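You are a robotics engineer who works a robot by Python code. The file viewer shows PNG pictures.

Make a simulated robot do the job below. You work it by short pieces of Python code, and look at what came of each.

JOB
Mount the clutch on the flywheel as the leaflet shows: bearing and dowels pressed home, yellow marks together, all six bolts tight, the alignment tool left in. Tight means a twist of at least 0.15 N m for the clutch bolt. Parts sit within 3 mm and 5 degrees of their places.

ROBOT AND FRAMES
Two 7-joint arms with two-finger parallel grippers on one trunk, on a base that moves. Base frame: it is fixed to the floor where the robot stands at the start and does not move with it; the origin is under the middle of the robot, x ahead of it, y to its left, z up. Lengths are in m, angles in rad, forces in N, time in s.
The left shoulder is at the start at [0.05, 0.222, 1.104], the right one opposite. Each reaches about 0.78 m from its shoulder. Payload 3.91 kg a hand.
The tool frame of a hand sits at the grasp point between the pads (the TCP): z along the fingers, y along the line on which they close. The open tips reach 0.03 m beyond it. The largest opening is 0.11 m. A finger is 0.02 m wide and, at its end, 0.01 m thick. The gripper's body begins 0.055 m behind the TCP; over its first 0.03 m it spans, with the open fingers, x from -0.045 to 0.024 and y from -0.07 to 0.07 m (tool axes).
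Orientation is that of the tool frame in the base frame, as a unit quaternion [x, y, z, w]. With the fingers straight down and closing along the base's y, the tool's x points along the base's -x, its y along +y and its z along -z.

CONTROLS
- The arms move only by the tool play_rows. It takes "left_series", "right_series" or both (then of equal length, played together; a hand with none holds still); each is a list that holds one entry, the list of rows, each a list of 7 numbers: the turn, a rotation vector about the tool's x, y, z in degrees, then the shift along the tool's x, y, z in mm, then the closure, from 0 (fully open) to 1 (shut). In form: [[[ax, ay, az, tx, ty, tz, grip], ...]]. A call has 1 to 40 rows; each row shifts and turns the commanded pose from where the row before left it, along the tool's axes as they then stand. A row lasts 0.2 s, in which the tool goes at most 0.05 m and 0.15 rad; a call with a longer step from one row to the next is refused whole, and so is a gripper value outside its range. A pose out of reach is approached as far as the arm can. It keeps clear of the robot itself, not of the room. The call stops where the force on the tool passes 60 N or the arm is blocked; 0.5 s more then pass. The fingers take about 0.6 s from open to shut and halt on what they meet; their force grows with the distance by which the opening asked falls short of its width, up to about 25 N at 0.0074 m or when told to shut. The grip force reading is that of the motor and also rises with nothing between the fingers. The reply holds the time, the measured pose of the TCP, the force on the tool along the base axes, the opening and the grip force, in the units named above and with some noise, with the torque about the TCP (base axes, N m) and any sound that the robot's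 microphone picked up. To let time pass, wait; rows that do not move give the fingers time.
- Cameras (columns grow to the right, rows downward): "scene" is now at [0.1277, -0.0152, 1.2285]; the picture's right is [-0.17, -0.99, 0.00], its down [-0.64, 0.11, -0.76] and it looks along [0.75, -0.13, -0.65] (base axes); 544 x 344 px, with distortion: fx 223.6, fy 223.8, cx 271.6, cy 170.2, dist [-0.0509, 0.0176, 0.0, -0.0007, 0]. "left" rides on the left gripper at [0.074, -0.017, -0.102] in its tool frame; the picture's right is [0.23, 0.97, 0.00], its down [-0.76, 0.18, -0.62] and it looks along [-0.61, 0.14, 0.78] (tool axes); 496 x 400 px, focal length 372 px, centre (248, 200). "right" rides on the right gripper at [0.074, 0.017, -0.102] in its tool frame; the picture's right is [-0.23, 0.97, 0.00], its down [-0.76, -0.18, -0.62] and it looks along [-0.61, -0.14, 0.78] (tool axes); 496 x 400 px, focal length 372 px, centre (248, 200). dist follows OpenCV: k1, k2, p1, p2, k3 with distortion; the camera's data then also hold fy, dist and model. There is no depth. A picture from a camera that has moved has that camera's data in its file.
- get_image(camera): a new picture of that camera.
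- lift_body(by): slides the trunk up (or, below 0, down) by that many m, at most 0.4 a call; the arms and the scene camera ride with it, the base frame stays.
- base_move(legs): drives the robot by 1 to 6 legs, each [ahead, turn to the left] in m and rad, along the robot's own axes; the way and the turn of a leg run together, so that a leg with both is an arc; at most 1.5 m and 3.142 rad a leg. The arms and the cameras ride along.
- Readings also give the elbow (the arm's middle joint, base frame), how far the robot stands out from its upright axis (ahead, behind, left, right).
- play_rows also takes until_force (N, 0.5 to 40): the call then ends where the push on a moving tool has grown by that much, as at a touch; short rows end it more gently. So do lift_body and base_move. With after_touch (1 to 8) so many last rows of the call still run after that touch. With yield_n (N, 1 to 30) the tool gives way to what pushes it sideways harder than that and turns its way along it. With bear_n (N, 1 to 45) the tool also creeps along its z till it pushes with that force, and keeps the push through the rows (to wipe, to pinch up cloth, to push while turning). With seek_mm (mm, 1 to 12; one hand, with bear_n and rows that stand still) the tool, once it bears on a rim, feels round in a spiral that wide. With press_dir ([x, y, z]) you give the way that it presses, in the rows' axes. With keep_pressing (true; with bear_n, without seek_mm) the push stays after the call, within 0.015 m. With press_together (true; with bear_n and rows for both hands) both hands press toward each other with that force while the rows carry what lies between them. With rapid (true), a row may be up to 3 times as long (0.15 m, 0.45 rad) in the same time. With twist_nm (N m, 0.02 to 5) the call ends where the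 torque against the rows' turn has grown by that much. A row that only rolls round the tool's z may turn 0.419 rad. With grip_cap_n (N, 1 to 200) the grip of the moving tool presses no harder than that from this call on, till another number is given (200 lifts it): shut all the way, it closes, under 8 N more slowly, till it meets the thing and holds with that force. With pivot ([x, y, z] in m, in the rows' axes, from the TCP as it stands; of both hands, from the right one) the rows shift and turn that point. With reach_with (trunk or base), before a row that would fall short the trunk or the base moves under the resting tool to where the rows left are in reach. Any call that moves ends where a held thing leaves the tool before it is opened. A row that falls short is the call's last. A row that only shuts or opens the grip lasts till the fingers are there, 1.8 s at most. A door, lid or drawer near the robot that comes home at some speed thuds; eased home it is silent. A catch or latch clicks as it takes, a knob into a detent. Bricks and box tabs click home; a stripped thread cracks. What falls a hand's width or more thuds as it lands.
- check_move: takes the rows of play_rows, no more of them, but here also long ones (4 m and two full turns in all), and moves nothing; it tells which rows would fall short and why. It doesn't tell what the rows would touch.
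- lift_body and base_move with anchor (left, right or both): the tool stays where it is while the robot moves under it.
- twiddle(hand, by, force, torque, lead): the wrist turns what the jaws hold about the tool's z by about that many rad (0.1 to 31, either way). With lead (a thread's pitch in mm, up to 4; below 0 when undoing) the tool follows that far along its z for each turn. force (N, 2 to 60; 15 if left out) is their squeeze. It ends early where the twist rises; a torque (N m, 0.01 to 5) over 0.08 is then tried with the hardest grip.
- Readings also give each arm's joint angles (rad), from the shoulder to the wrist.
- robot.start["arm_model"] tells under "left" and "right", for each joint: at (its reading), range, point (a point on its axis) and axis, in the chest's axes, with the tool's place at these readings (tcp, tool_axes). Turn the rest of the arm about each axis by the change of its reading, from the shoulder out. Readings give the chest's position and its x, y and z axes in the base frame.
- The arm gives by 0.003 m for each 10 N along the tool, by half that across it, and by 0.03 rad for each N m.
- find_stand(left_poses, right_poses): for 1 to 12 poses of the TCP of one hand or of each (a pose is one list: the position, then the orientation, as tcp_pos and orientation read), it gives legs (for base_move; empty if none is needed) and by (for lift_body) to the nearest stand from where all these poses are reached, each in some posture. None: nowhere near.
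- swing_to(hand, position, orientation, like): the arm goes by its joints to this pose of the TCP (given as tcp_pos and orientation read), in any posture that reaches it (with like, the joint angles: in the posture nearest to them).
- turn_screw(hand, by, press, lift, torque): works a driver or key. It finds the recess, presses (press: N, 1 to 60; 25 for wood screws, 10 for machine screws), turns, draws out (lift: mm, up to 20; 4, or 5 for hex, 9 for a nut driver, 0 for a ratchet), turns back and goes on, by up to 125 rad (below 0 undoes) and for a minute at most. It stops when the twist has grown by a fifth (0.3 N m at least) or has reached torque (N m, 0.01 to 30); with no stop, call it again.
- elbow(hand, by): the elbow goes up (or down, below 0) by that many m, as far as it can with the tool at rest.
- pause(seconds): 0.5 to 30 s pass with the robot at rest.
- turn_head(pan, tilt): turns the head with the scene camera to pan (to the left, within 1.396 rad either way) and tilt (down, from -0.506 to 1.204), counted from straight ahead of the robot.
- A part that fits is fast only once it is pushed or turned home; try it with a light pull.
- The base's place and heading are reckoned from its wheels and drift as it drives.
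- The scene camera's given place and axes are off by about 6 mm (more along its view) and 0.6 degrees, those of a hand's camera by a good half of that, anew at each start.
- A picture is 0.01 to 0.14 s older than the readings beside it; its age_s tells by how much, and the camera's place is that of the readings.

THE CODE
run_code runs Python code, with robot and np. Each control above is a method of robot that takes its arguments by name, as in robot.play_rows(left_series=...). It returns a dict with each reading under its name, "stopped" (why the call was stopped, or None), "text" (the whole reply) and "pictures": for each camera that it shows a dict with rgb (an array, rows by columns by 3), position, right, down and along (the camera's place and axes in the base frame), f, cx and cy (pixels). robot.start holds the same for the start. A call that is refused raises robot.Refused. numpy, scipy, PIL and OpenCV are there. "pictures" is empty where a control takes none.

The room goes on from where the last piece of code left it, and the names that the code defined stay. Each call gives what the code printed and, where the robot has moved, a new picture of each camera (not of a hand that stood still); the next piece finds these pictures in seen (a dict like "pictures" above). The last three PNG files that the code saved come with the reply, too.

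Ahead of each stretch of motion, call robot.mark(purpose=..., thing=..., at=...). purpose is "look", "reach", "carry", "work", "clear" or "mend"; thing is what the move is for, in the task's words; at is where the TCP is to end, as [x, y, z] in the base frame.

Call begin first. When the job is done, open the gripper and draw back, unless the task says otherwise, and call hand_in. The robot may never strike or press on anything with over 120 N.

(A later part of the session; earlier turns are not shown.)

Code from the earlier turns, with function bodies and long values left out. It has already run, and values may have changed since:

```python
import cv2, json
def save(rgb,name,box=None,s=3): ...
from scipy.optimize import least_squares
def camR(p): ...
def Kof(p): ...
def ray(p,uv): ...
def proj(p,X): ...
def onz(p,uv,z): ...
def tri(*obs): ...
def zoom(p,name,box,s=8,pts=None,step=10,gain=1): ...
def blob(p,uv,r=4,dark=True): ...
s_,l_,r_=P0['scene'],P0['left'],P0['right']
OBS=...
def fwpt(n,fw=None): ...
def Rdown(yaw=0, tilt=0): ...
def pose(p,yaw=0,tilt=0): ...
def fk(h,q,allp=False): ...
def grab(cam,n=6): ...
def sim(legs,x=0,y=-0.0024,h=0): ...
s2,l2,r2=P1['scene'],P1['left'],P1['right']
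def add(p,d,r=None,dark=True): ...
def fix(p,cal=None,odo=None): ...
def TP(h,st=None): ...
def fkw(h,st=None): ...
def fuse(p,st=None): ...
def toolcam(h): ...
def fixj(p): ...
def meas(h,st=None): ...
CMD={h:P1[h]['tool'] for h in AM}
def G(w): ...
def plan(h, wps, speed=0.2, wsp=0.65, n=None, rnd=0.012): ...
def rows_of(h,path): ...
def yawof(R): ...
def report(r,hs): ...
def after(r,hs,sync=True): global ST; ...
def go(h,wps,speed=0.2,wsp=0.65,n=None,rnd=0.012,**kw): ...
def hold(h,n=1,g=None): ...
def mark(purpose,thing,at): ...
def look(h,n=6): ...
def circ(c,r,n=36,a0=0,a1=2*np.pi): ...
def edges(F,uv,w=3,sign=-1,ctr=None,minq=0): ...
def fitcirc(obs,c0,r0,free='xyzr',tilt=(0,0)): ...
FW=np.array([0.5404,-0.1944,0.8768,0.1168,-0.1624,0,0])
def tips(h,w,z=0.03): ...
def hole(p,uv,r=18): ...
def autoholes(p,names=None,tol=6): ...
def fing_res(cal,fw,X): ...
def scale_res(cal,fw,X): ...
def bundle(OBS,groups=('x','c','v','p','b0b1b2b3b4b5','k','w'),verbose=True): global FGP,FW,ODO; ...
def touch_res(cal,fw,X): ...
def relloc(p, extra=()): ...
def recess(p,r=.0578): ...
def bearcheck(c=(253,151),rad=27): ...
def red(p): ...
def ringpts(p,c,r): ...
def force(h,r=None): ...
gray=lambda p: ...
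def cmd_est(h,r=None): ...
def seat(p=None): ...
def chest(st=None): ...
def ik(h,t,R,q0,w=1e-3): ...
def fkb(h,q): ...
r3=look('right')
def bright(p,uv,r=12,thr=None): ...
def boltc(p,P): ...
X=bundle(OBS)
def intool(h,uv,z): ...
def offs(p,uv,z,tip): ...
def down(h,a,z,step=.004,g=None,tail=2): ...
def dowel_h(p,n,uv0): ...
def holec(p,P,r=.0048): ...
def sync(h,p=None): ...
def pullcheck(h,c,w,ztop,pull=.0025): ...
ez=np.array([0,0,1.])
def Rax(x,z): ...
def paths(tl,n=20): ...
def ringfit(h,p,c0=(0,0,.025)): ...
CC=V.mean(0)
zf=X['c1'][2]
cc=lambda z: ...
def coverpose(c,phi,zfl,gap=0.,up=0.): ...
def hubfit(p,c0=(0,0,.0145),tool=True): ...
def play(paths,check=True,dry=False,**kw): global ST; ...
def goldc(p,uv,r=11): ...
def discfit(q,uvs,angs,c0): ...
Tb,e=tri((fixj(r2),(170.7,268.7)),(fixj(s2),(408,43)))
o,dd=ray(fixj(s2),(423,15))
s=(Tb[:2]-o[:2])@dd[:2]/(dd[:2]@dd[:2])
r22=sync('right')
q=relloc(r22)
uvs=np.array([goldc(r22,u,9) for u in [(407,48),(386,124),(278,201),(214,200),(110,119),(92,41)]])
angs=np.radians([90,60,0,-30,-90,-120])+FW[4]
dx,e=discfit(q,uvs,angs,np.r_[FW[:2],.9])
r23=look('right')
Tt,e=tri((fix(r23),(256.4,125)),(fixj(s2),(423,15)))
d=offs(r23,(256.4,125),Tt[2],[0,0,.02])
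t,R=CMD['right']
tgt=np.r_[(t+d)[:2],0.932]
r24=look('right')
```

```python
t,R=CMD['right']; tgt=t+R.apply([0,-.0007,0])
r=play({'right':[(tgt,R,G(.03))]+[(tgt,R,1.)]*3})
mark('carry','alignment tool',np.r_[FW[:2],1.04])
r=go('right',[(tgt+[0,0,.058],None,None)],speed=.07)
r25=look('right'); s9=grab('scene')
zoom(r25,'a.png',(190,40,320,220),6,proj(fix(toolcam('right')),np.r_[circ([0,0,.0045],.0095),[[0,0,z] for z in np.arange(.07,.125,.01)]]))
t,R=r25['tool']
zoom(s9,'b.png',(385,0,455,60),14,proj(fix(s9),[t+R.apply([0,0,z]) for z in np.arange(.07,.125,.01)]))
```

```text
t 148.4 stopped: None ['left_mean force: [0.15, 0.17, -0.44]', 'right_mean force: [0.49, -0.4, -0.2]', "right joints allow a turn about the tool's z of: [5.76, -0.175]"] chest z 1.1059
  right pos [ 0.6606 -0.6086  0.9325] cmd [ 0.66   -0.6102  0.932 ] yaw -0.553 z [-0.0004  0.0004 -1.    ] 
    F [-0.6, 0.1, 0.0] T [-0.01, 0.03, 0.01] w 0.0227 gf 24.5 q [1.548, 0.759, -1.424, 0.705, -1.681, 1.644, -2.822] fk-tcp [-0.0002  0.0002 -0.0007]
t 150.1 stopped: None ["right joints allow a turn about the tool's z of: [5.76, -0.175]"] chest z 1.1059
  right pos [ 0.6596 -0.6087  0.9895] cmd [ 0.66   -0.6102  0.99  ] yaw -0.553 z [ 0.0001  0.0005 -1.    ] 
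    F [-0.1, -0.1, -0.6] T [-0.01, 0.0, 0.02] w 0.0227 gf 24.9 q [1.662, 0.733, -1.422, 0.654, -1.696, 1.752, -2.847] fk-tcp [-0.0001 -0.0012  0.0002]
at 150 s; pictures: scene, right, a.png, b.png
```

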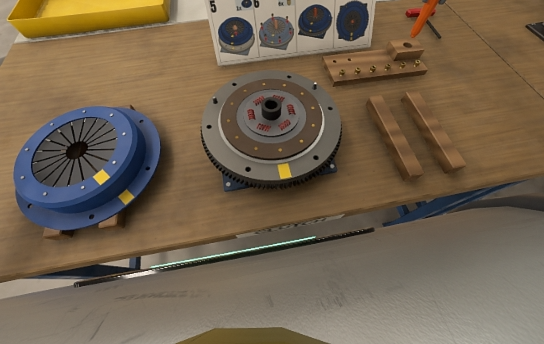

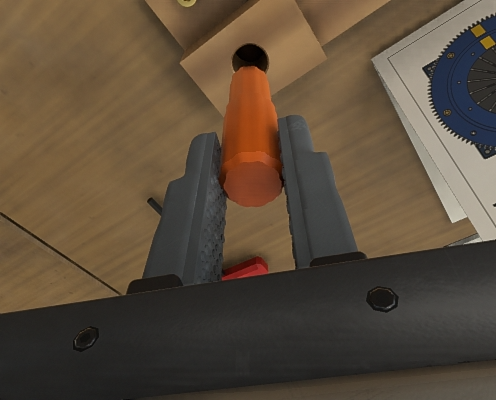

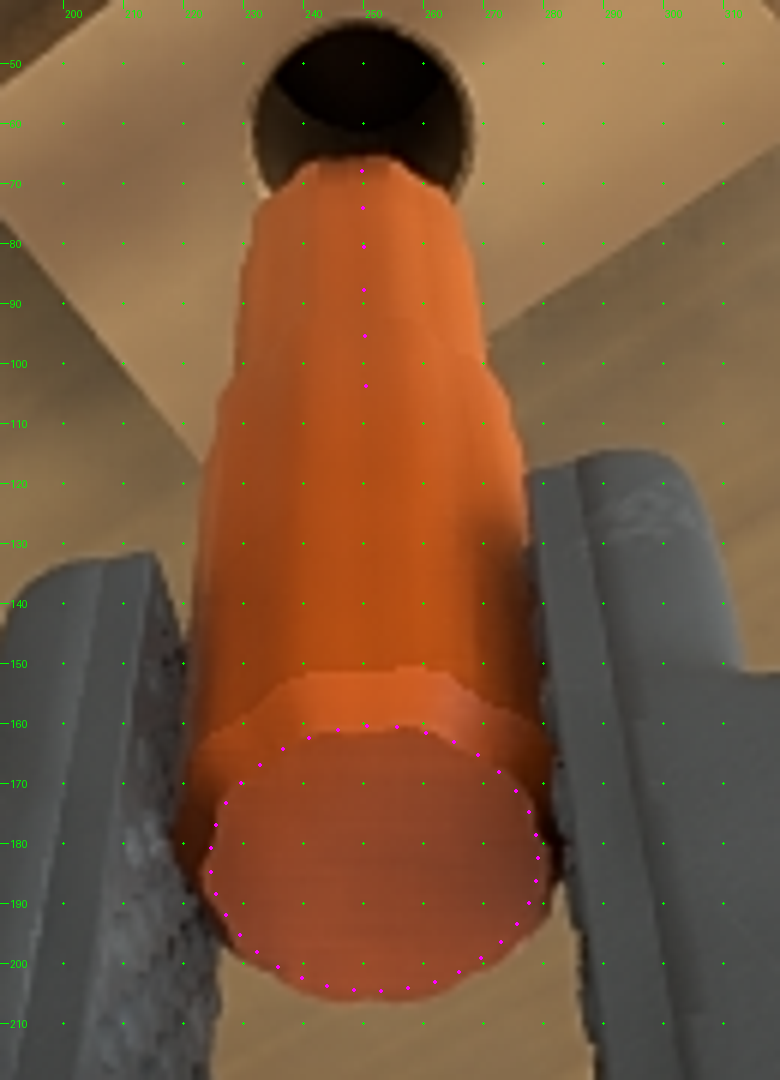

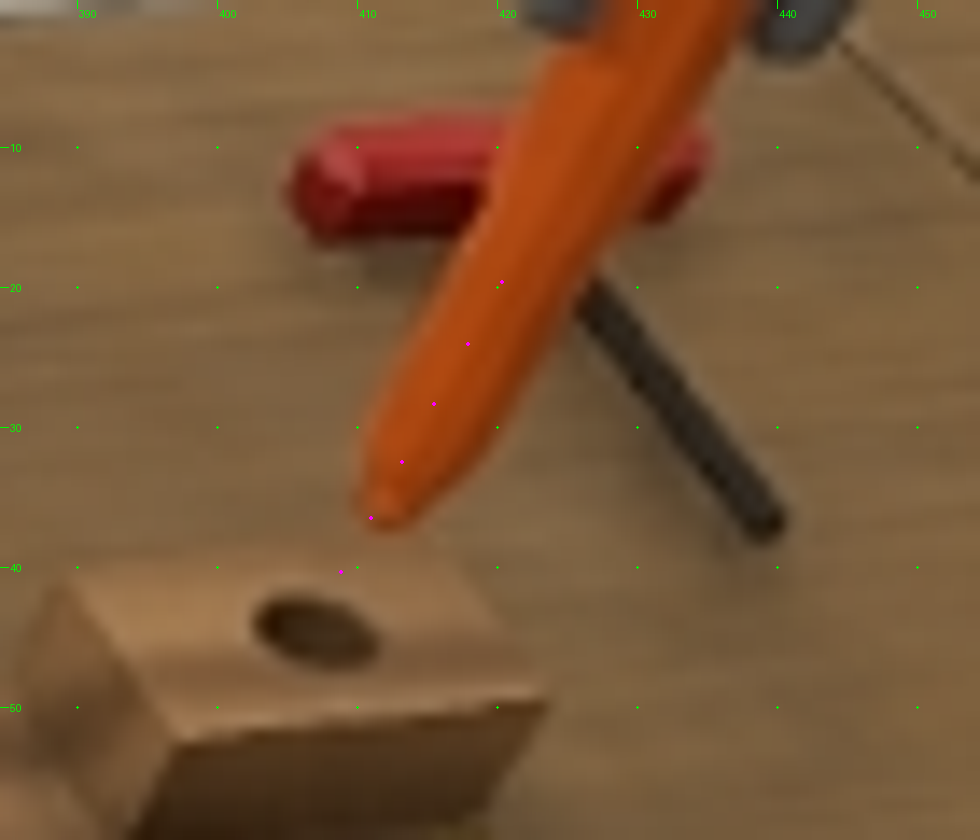

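```python
t,R=CMD['right']; tgt=np.r_[FW[:2],1.033]
r=go('right',[(t+[-.02,.04,.05],None,None),(tgt+[0,0,.018],Rdown(-1.4),None),(tgt,None,None)],speed=.18)
r26=look('right'); s10=grab('scene'); t,R=r26['tool']
HT=np.r_[0.5400,-0.1955,0.911]
zoom(r26,'a.png',(190,20,320,220),6,np.r_[proj(fix(toolcam('right')),np.r_[circ([0,0,.0045],.0095),[[0,0,z] for z in np.arange(.07,.125,.01)]]),proj(fix(r26),np.r_[circ(HT,.0176),circ(HT,.012)])],gain=1.3)
zoom(s10,'b.png',(245,55,300,125),14,np.r_[proj(fix(s10),[t+R.apply([0,0,z]) for z in np.arange(.04,.115,.01)]),proj(fix(s10),circ(HT,.0176))],gain=1.5)
```

```text
t 153.5 stopped: None ["right joints allow a turn about the tool's z of: [4.189, -2.443]"] chest z 1.1048
  right pos [ 0.5405 -0.1936  1.0344] cmd [ 0.5399 -0.1948  1.033 ] yaw -1.398 z [ 0.0044  0.003  -1.    ] 
    F [0.7, 0.5, -0.4] T [-0.03, 0.02, 0.0] w 0.0227 gf 25.1 q [1.827, 0.475, -1.461, 1.868, -1.288, 1.714, -0.492] fk-tcp [-0.0002 -0.0001 -0.0011]
at 154 s; pictures: scene, right, a.png, b.png
```

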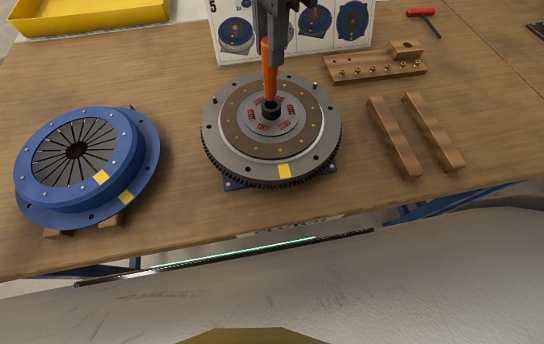

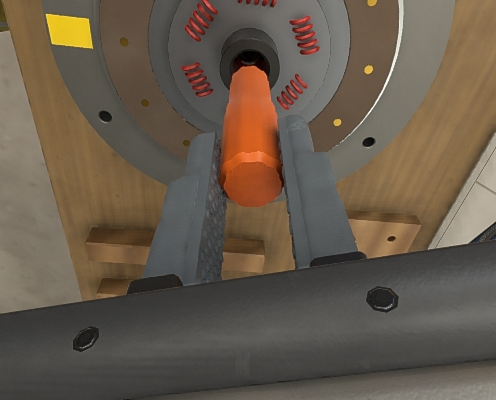

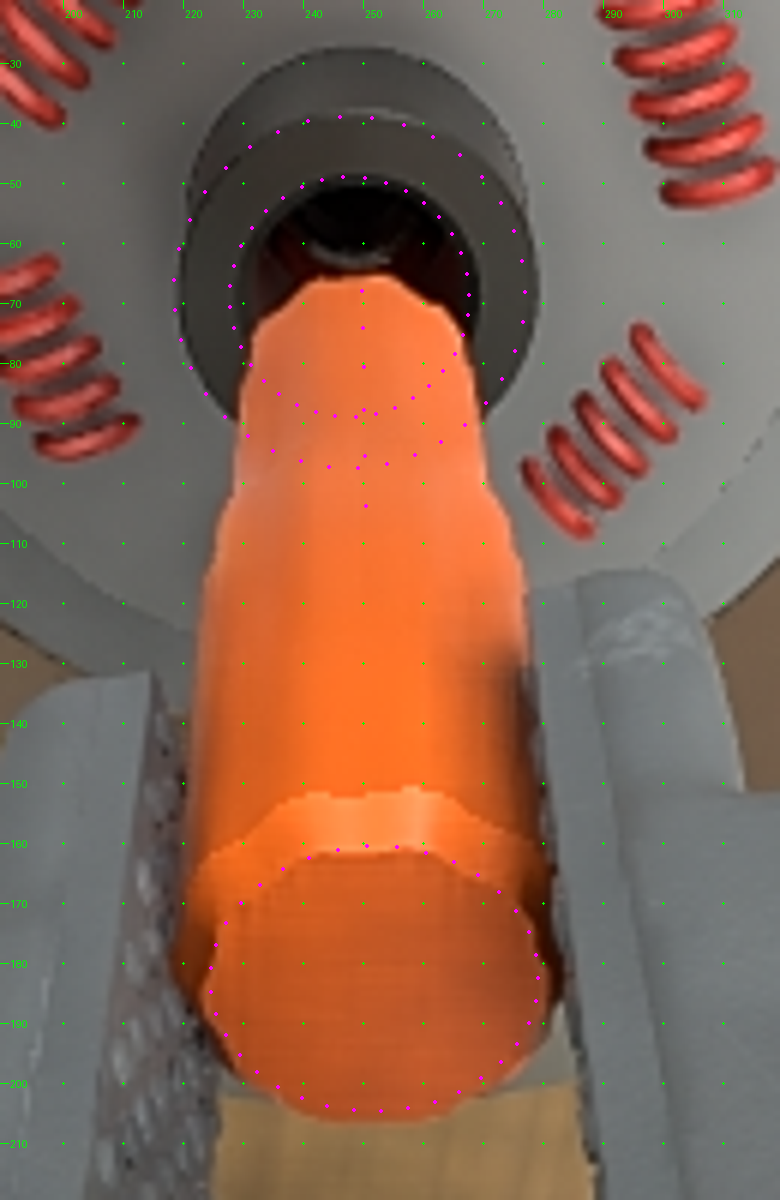

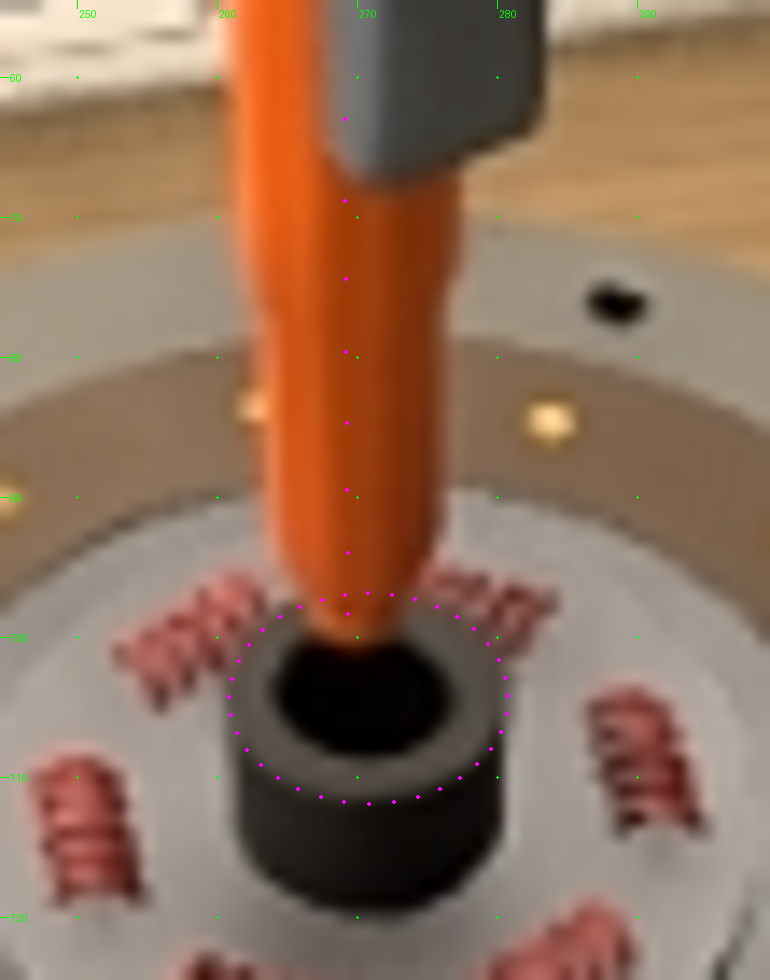

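```python
t,R=CMD['right']; a=t+[0,-.0007,-.006]
mark('work','alignment tool',np.r_[a[:2],.977])
r=play({'right':down('right',a,.965,.005)},until_force=6)
r27=look('right'); s11=grab('scene'); t,R=r27['tool']
zoom(r27,'a.png',(190,50,320,220),6,proj(fix(toolcam('right')),np.r_[circ([0,0,.0045],.0095)]),gain=1.3)
zoom(s11,'b.png',(245,55,300,125),14,np.r_[proj(fix(s11),[t+R.apply([0,0,z]) for z in np.arange(.04,.115,.01)])],gain=1.5)
```

```text
t 156.7 stopped: stopped in row 13 (right hand): the force on the tool changed by as much as was asked; the commanded pose now lies on the row's line, as far along as the tool got ["right joints allow a turn about the tool's z of: [3.491, -2.443]", "stopped in row 13 (right hand): the force on the tool changed by as much as was asked; the commanded pose now lies on the row's line, as far along as the tool got"] chest z 1.1048
  right pos [ 0.5409 -0.1946  0.9816] cmd [ 0.5399 -0.1955  0.9814] yaw -1.402 z [ 0.004   0.0036 -1.    ] 
    F [0.2, -0.3, 0.3] T [-0.02, -0.03, 0.0] w 0.0227 gf 24.9 q [1.73, 0.494, -1.525, 1.923, -1.401, 1.63, -0.475] fk-tcp [ 0.0013 -0.0006 -0.0014]
at 157 s; pictures: scene, right, a.png, b.png
```

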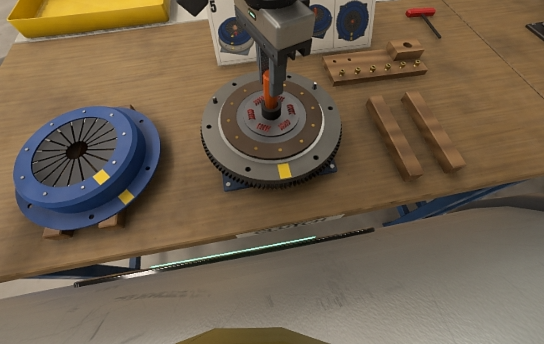

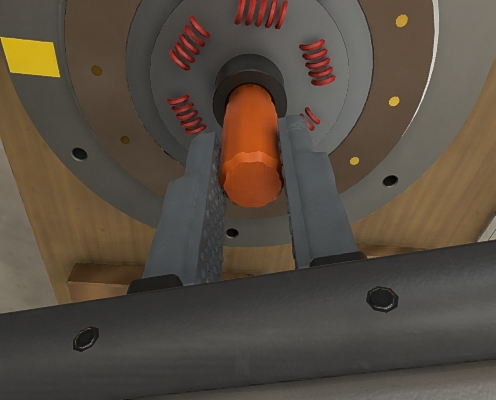

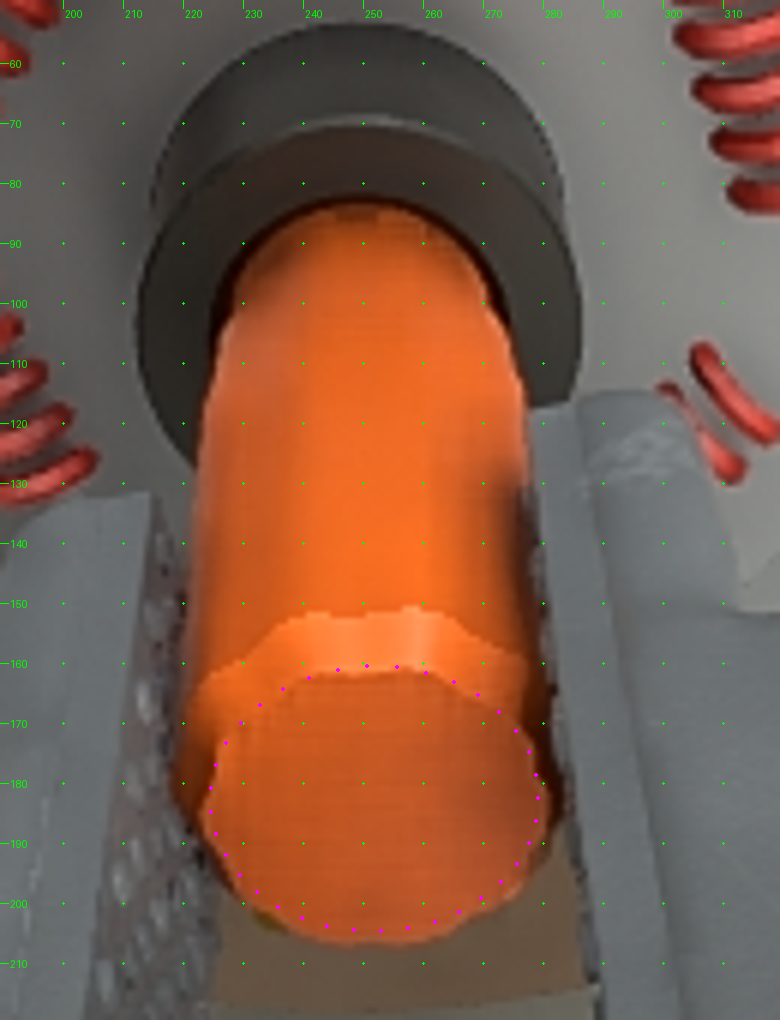

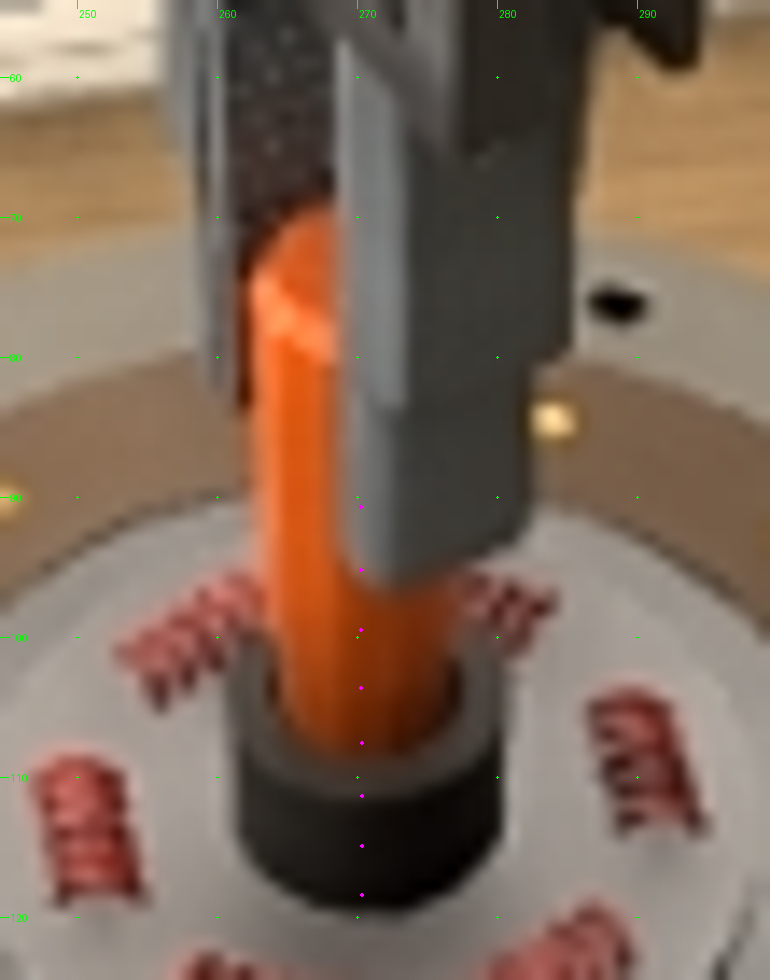

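```python
t,R=CMD['right']
r=play({'right':[(t-[0,0,z],R,1.) for z in (.003,.006,.009,.009,.009,.009)]})
r28=look('right'); print(r28['tool'][0])
zoom(r28,'a.png',(190,50,320,220),6,proj(fix(toolcam('right')),np.r_[circ([0,0,.0045],.0095)]),gain=1.3)
```

```text
t 157.9 stopped: None ['left_mean force: [-0.5, -0.13, -0.17]', 'right_mean force: [-1.16, -1.39, 20.55]', "right joints allow a turn about the tool's z of: [3.491, -2.443]"] chest z 1.1045
  right pos [ 0.5407 -0.1946  0.981 ] cmd [ 0.5399 -0.1955  0.9724] yaw -1.403 z [ 0.0061  0.0018 -1.    ] 
    F [-1.0, -1.2, 19.6] T [-0.16, 0.15, -0.01] w 0.0227 gf 24.8 q [1.726, 0.492, -1.525, 1.923, -1.405, 1.63, -0.473] fk-tcp [ 0.0016 -0.0011 -0.0026]
[ 0.5406 -0.1949  0.981 ]
at 158 s; pictures: scene, a.png
```

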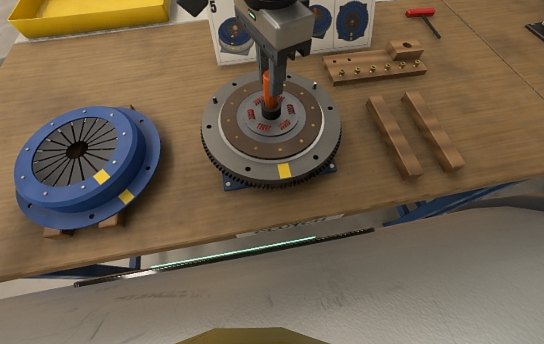

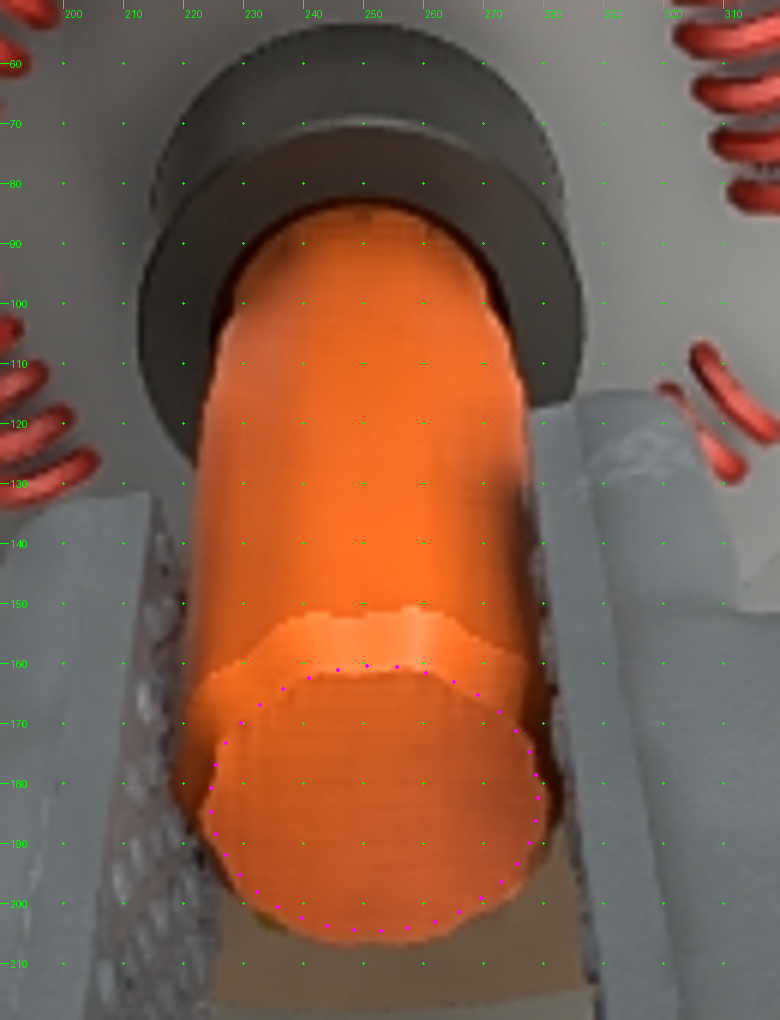

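```python
tu=np.array([np.cos(FW[4]),np.sin(FW[4]),0]); tv=np.array([-np.sin(FW[4]),np.cos(FW[4]),0])
L0=X['leaf']; up=np.array([0.874,-0.1539,1.0949])-L0; up/=np.linalg.norm(up)
def rect(p,a0,a1,b0,b1,res=.00015):
    A,B_=np.meshgrid(np.arange(a0,a1,res),np.arange(b1,b0,-res)); P=L0+A.reshape(-1,1)*(-tv)+B_.reshape(-1,1)*up
    uv=proj(fixj(p),P).reshape(*A.shape,2).astype(np.float32); return cv2.remap(np.asarray(p['rgb'],np.float32),uv[...,0],uv[...,1],cv2.INTER_CUBIC)
im=rect(r3,.10,.22,.0,.12); zoom(im,'a.png',(0,0,800,800),1.5,step=50,gain=1.3)
im=rect(l2,.10,.22,.0,.12); zoom(im,'b.png',(0,0,800,800),1.5,step=50,gain=1.2)
im=rect(s_,0,.42,.14,.29,.0003); save(np.clip(im*1.3,0,255),'c.png',None,1)
```

```text
at 158 s; pictures: a.png, b.png, c.png
```

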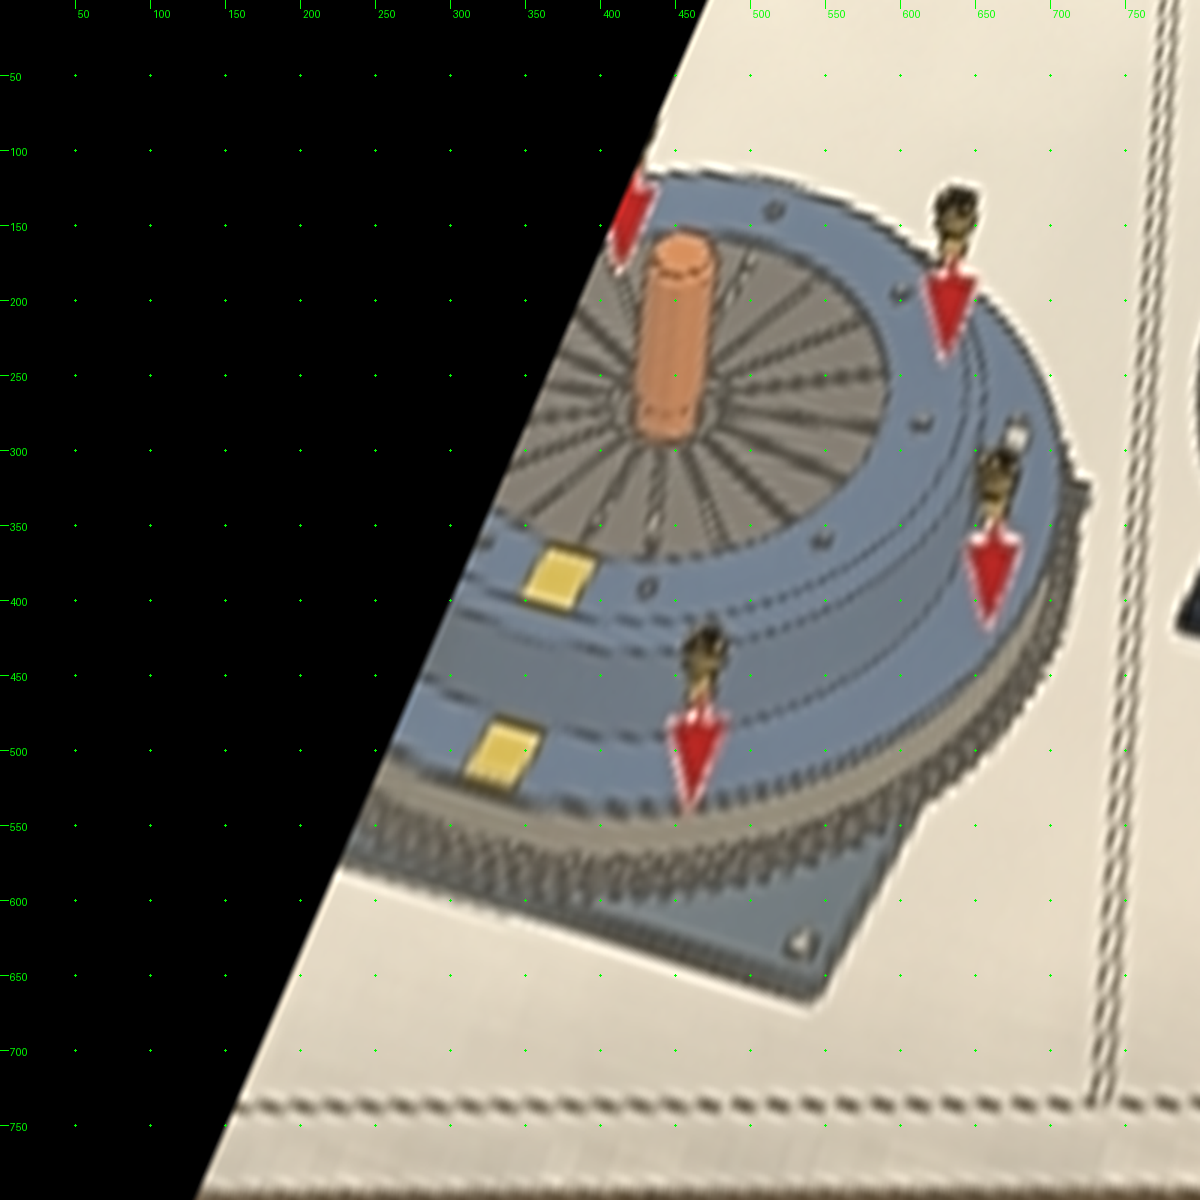

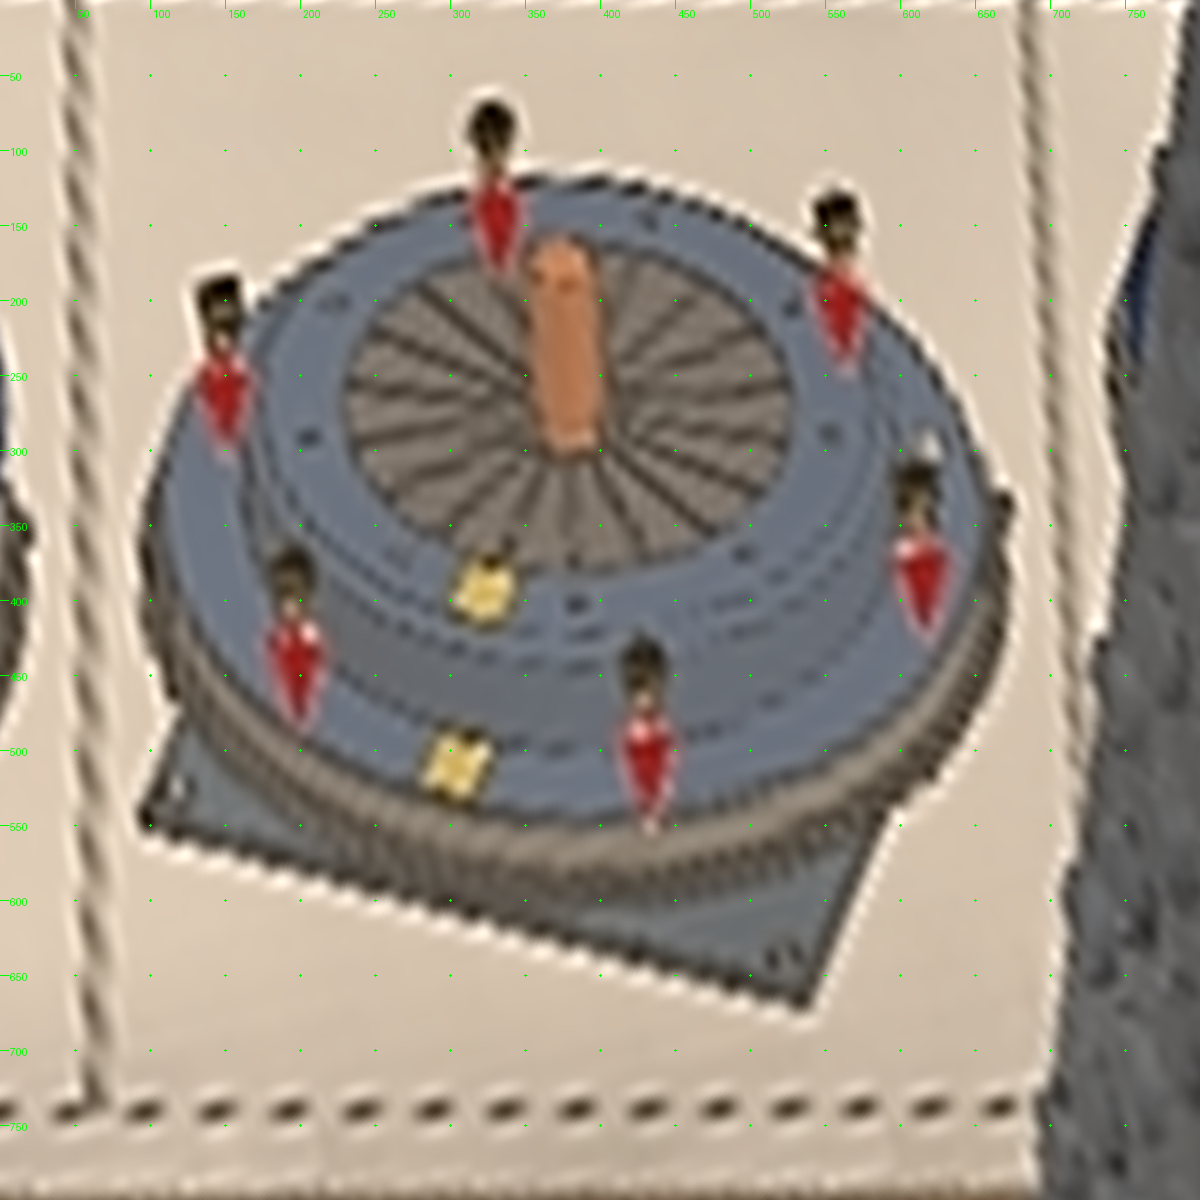

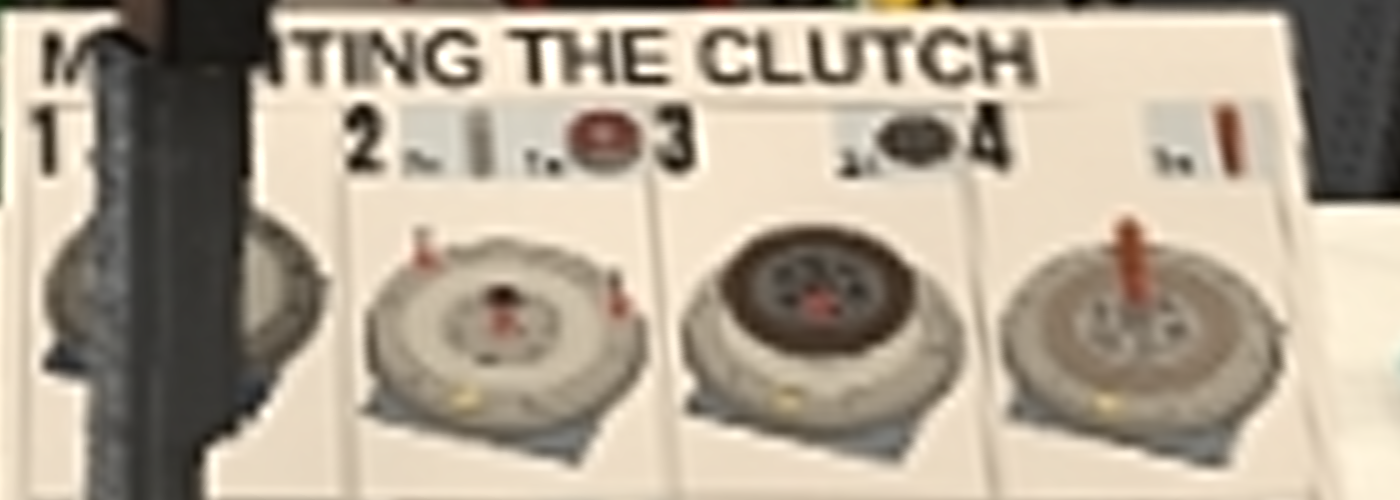

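```python
def pol(r,a,z): return [r*np.cos(np.radians(a)),r*np.sin(np.radians(a)),z]
pr=X['pr']-FW[:3]; pr=[pr@tu,pr@tv,pr[2]]; print(pr)
for uvs,z in (([(336.5,149),(354,144.3),(356.4,161.7),(340,165.7)],zf+.0375),([(326.3,107.5),(342.5,102.7),(345.3,121),(329.7,125.3)],zf+.0005)):
    print([round(np.linalg.norm((onz(fixj(l_),u,z)-CC)[:2]),4) for u in uvs])
for tf in (.002,.003):
    zr=tf+.0387
    P=np.array([pol(.085,a,zr) for a in (0,-40,-80,-120,-160)]+[pol(.0845,180,tf+.0375),pol(.117,180,tf+.0005),pol(.117,-60,.014),pr,pol(0,0,tf+.034)])
    U=np.array([(516,139),(600,194),(613,281),(547,359),(431,391),(373,385),(334,503),(677,286),(533,626),(441,270)],float)
    A=np.c_[P,np.ones(len(P))]; M=np.linalg.lstsq(A,U,rcond=None)[0]; print((A@M-U).round(1).T,M[2]/1000)
    print('tool top above face',(168-M[3,1])/M[2,1],'mine',0.981-.0045-.879)
zoom(rect(r3,.10,.22,.0,.12),'a.png',(350,120,550,330),6,step=10,gain=1.3)
print(tri((fix(r23),(256.4,125)),(fix(r24),(249.7,183.8))), r24['tool'][0])
```

```text
[np.float64(-0.10065134974602666), np.float64(-0.10013840199007436), np.float64(-0.047491934522954526)]
[np.float64(0.0971), np.float64(0.0973), np.float64(0.0743), np.float64(0.0744)]
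[np.float64(0.1294), np.float64(0.1297), np.float64(0.1066), np.float64(0.1066)]
[[-2.1  0.7  0.5 -0.7 -0.4 -1.6  3.1  1.6 -1.9  0.7]
 [ 0.6  2.1  2.   0.6 -1.  -1.  -0.6 -4.5  1.7  0.2]] [ 0.1881 -1.9437]
tool top above face 0.0885599707372431 mine 0.09750000000000003
[[-2.1  0.8  0.6 -0.7 -0.5 -1.7  3.1  1.5 -1.8  0.7]
 [ 0.6  1.7  1.6  0.4 -0.7 -0.6 -0.9 -3.8  1.6  0.2]] [ 0.186  -1.9231]
tool top above face 0.09016436274073586 mine 0.09750000000000003
(array([ 0.6596, -0.6093,  0.9288]), [0.2, 0.2]) [ 0.6604 -0.6093  0.9324]
at 158 s; pictures: a.png
```

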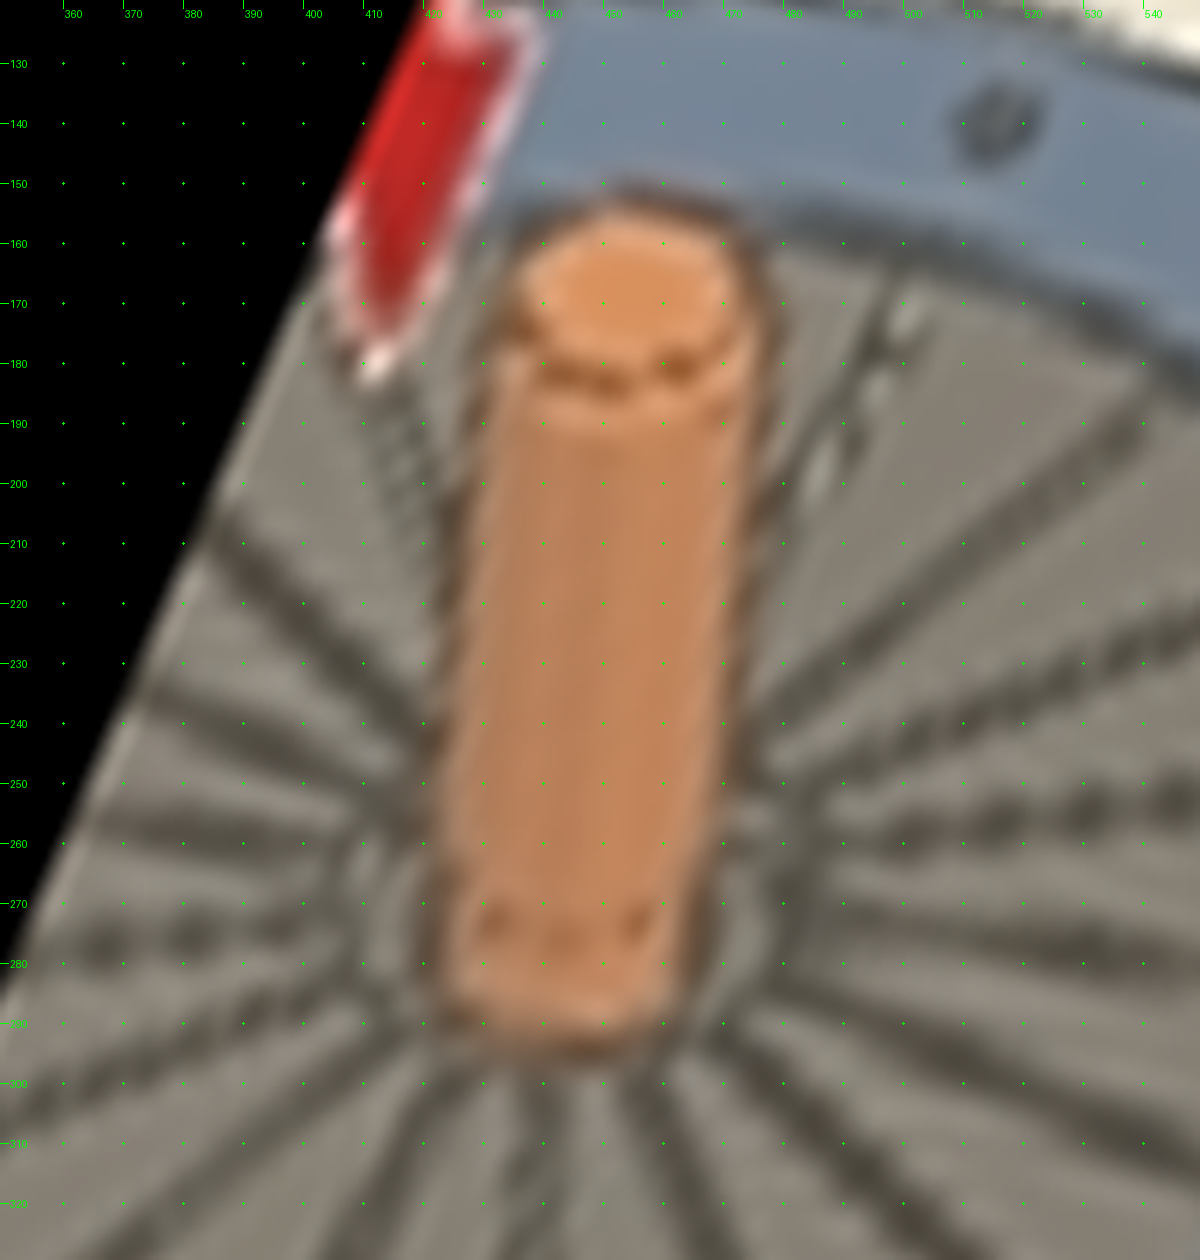

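```python
def r2img(p,U,a0=.10,b1=.12,res=.00015,u=up):
    U=np.atleast_2d(U); return proj(fixj(p),L0+(a0+U[:,:1]*res)*(-tv)+(b1-U[:,1:]*res)*u)
def onleaf(p,uv,lean):
    u=ez*np.cos(lean)+tu*np.sin(lean); n=np.cross(tv,u); out=[]
    for w in np.atleast_2d(uv):
        o,d=ray(fixj(p),w); P=o+d*((L0-o)@n)/(d@n)-L0; out.append([-P@tv,P@u])
    return np.array(out)
print(up@tu,up@tv)
for lean in (.29,.35,.4,.45,.5):
    a=onleaf(r3,r2img(r3,[(733,730),(778,0)]),lean); b=onleaf(l2,r2img(l2,[(64,725),(48,0),(705,430),(686,10),(376,171)]),lean)
    W=onleaf(r3,r2img(r3,np.r_[U,[[453.5,167.8],[444,276]]]),lean)
    M=np.linalg.lstsq(A,W[:-2],rcond=None)[0]
    print(lean,(a[1,0]-a[0,0]).round(4),(b[1,0]-b[0,0]).round(4),(b[3,0]-b[2,0]).round(4),b[4],W[-2],'res',np.abs(A@M-W[:-2]).max().round(5),'top',(W[-2,1]-M[3,1])/M[2,1],np.linalg.norm(M[:3],axis=0))
```

```text
0.2869221149947344 0.0007918998782360658
0.29 0.0067 -0.0025 -0.0029 [0.1563 0.0944] [0.168  0.0949] res 0.00057 top 0.0902462299229298 [0.3121 0.3677]
0.35 0.0049 -0.002 -0.0017 [0.1574 0.0915] [0.1652 0.0919] res 0.00071 top 0.0915256992349161 [0.3163 0.3564]
0.4 0.0034 -0.0016 -0.0008 [0.1583 0.0894] [0.163  0.0897] res 0.00081 top 0.09254841237556319 [0.3199 0.3483]
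0.45 0.002 -0.0011 0.0001 [0.1592 0.0877] [0.161  0.0879] res 0.0009 top 0.09353914720300172 [0.3235 0.3414]
0.5 0.0006 -0.0008 0.001 [0.16   0.0862] [0.159  0.0864] res 0.00099 top 0.0945041999297846 [0.327  0.3356]
at 158 s; pictures: none, as the robot has not moved
```

```python
U2=np.array([(432,146),(529,204),(553,289),(495,369),(384,403),(206,291),(222,201),(322,396),(304,512),(524,638),(120,526),(619,292)],float)
def model(tf):
    zr=tf+.0380
    P1_=np.array([pol(.085,a,zr) for a in (0,-40,-80,-120,-160)]+[pol(.0853,180,tf+.0375),pol(.1177,180,tf+.0005),pol(.117,-60,.0135),[-.1,-.1,pr[2]-.001]])
    P2_=np.array([pol(.085,a,zr) for a in (0,-40,-80,-120,-160,120,80)]+[pol(.0853,180,tf+.0375),pol(.1177,180,tf+.0005),[-.1,-.1,pr[2]-.001],[-.1,.1,pr[2]-.001],pol(.117,-60,.0135)])
    return P1_,P2_
U1=np.array([(515.5,140),(600,195),(613,282),(547,360),(431,392),(373,385),(334,503),(677,286),(533,628)],float)
for tf in (.002,.003):
  P1_,P2_=model(tf)
  def pj(P,v,o):
    az,el,k,s=v[:4]; f=np.array([np.cos(az)*np.cos(el),np.sin(az)*np.cos(el),-np.sin(el)]); rt=np.array([np.sin(az),-np.cos(az),0]); u=np.cross(rt,f)
    P=np.atleast_2d(P); return s*np.c_[P@rt,P@u]/(1+k*(P@f))[:,None]+o
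  def f(v):
    return np.r_[(pj(np.r_[P1_,[[0,0,v[9]]]],v,v[4:6])-onleaf(r3,r2img(r3,np.r_[U1,[[453.5,167.8]]]),v[8])).ravel(),.5*(pj(np.r_[P2_,[[0,0,v[9]]]],v,v[6:8])-onleaf(l2,r2img(l2,np.r_[U2,[[376,171]]]),v[8])).ravel()]*1000
  s=least_squares(f,[.3,.7,.5,.32,.16,.06,.16,.06,.49,.095]); print(tf,s.x,np.abs(s.fun).max(),np.sqrt(np.diag(np.linalg.inv(s.jac.T@s.jac)))[9]*s.fun.std())
def outline(p,t,R,prof):
    return np.concatenate([proj(fix(p),t+R.apply(circ([.001,0,z],r,24))) for z,r in prof])
t,R=r26['tool']; zoom(s10,'a.png',(258,80,283,108),36,None,step=2,gain=1.6)
print([proj(fix(s10),t+R.apply([.001,0,z])).round(1) for z in (.09,.095,.1,.105,.11)])
t,R=r25['tool']; zoom(s9,'b.png',(404,18,428,42),36,None,step=2,gain=1.6)
print([proj(fix(s9),t+R.apply([.001,0,z])).round(1) for z in (.09,.095,.1,.105,.11)])
```

```text
0.002 [ 0.3454  0.7142 -0.0526  0.3302  0.1575  0.0615  0.1603  0.0612  0.5441  0.0956] 1.2835125768681648 0.0012740918612447346
0.003 [ 0.346   0.7182 -0.0446  0.3294  0.1577  0.0615  0.1603  0.0611  0.5403  0.0967] 1.1198692745647554 0.0011254250562577866
[array([268.8,  89.7]), array([268.8,  92. ]), array([268.8,  94.2]), array([268.9,  96.4]), array([268.9,  98.6])]
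[array([415.6,  28.6]), array([414.4,  30.7]), array([413.3,  32.7]), array([412.1,  34.7]), array([411. ,  36.7])]
at 158 s; pictures: a.png, b.png
```

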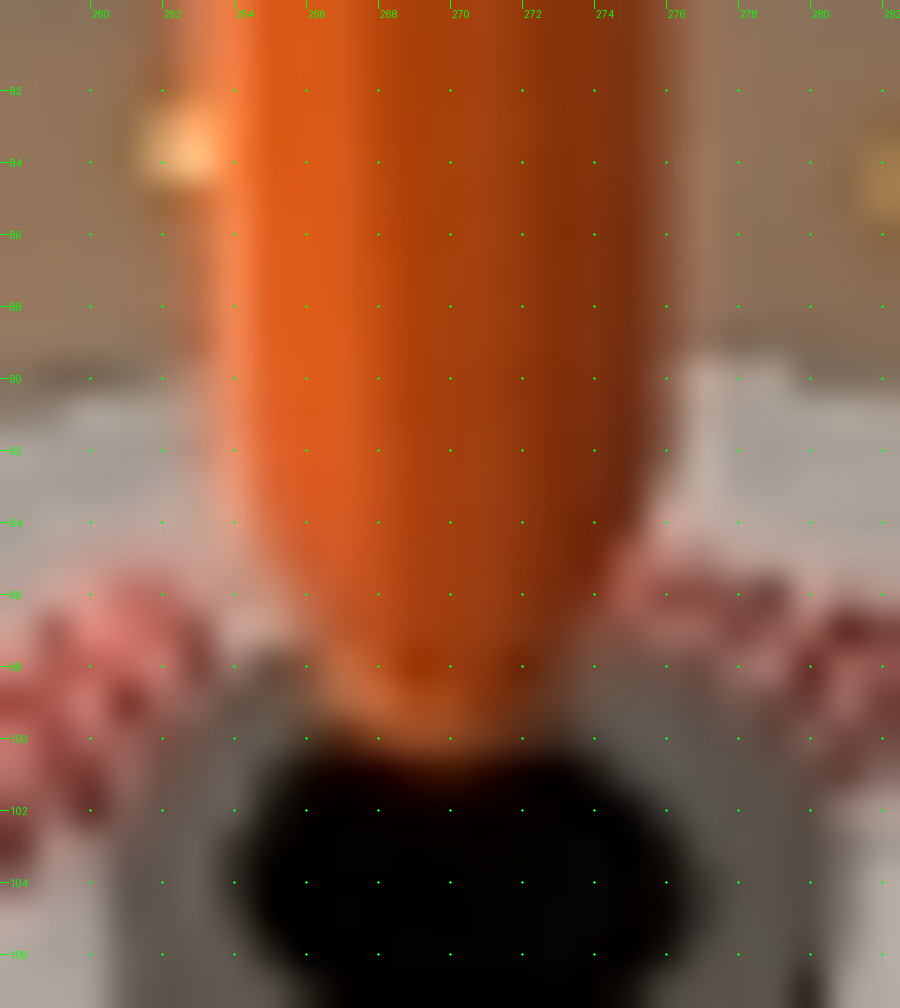

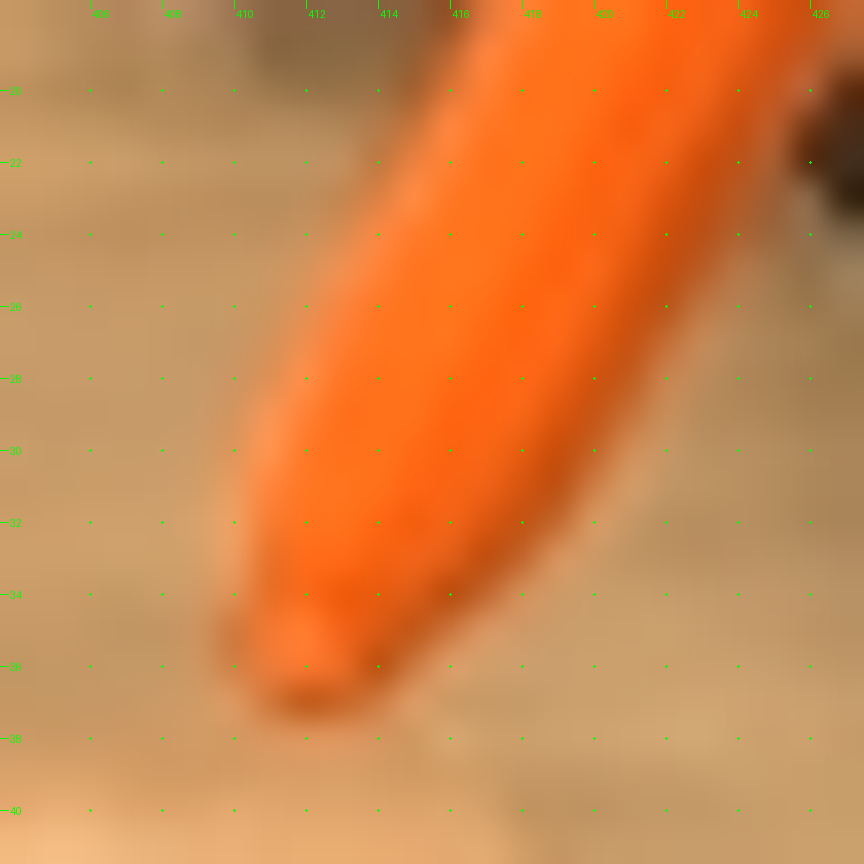

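```python
t,R=CMD['right']
r=play({'right':[(t-[0,0,z],R,1.) for z in (.003,.005,.005,.005)]})
r29=look('right'); print(r29['tool'][0], np.abs(r29['rgb'][50:220,190:320]-r28['rgb'][50:220,190:320]).mean())
zoom(r29,'a.png',(190,50,320,220),6,proj(fix(toolcam('right')),np.r_[circ([0,0,.0045],.0095)]),gain=1.3)
```

```text
t 158.8 stopped: None ['left_mean force: [-0.47, 0.17, -0.18]', 'right_mean force: [-1.41, -2.79, 29.19]', "right joints allow a turn about the tool's z of: [3.491, -2.443]"] chest z 1.1045
  right pos [ 0.5409 -0.1949  0.98  ] cmd [ 0.5399 -0.1955  0.9674] yaw -1.403 z [ 0.0091  0.0049 -0.9999] 
    F [-1.7, -3.3, 30.0] T [-0.11, 0.23, -0.03] w 0.0227 gf 24.5 q [1.724, 0.494, -1.525, 1.923, -1.408, 1.628, -0.475] fk-tcp [ 0.0016 -0.0012 -0.0014]
[ 0.541  -0.195   0.9804] 2.8327702362996474
at 159 s; pictures: scene, a.png
```

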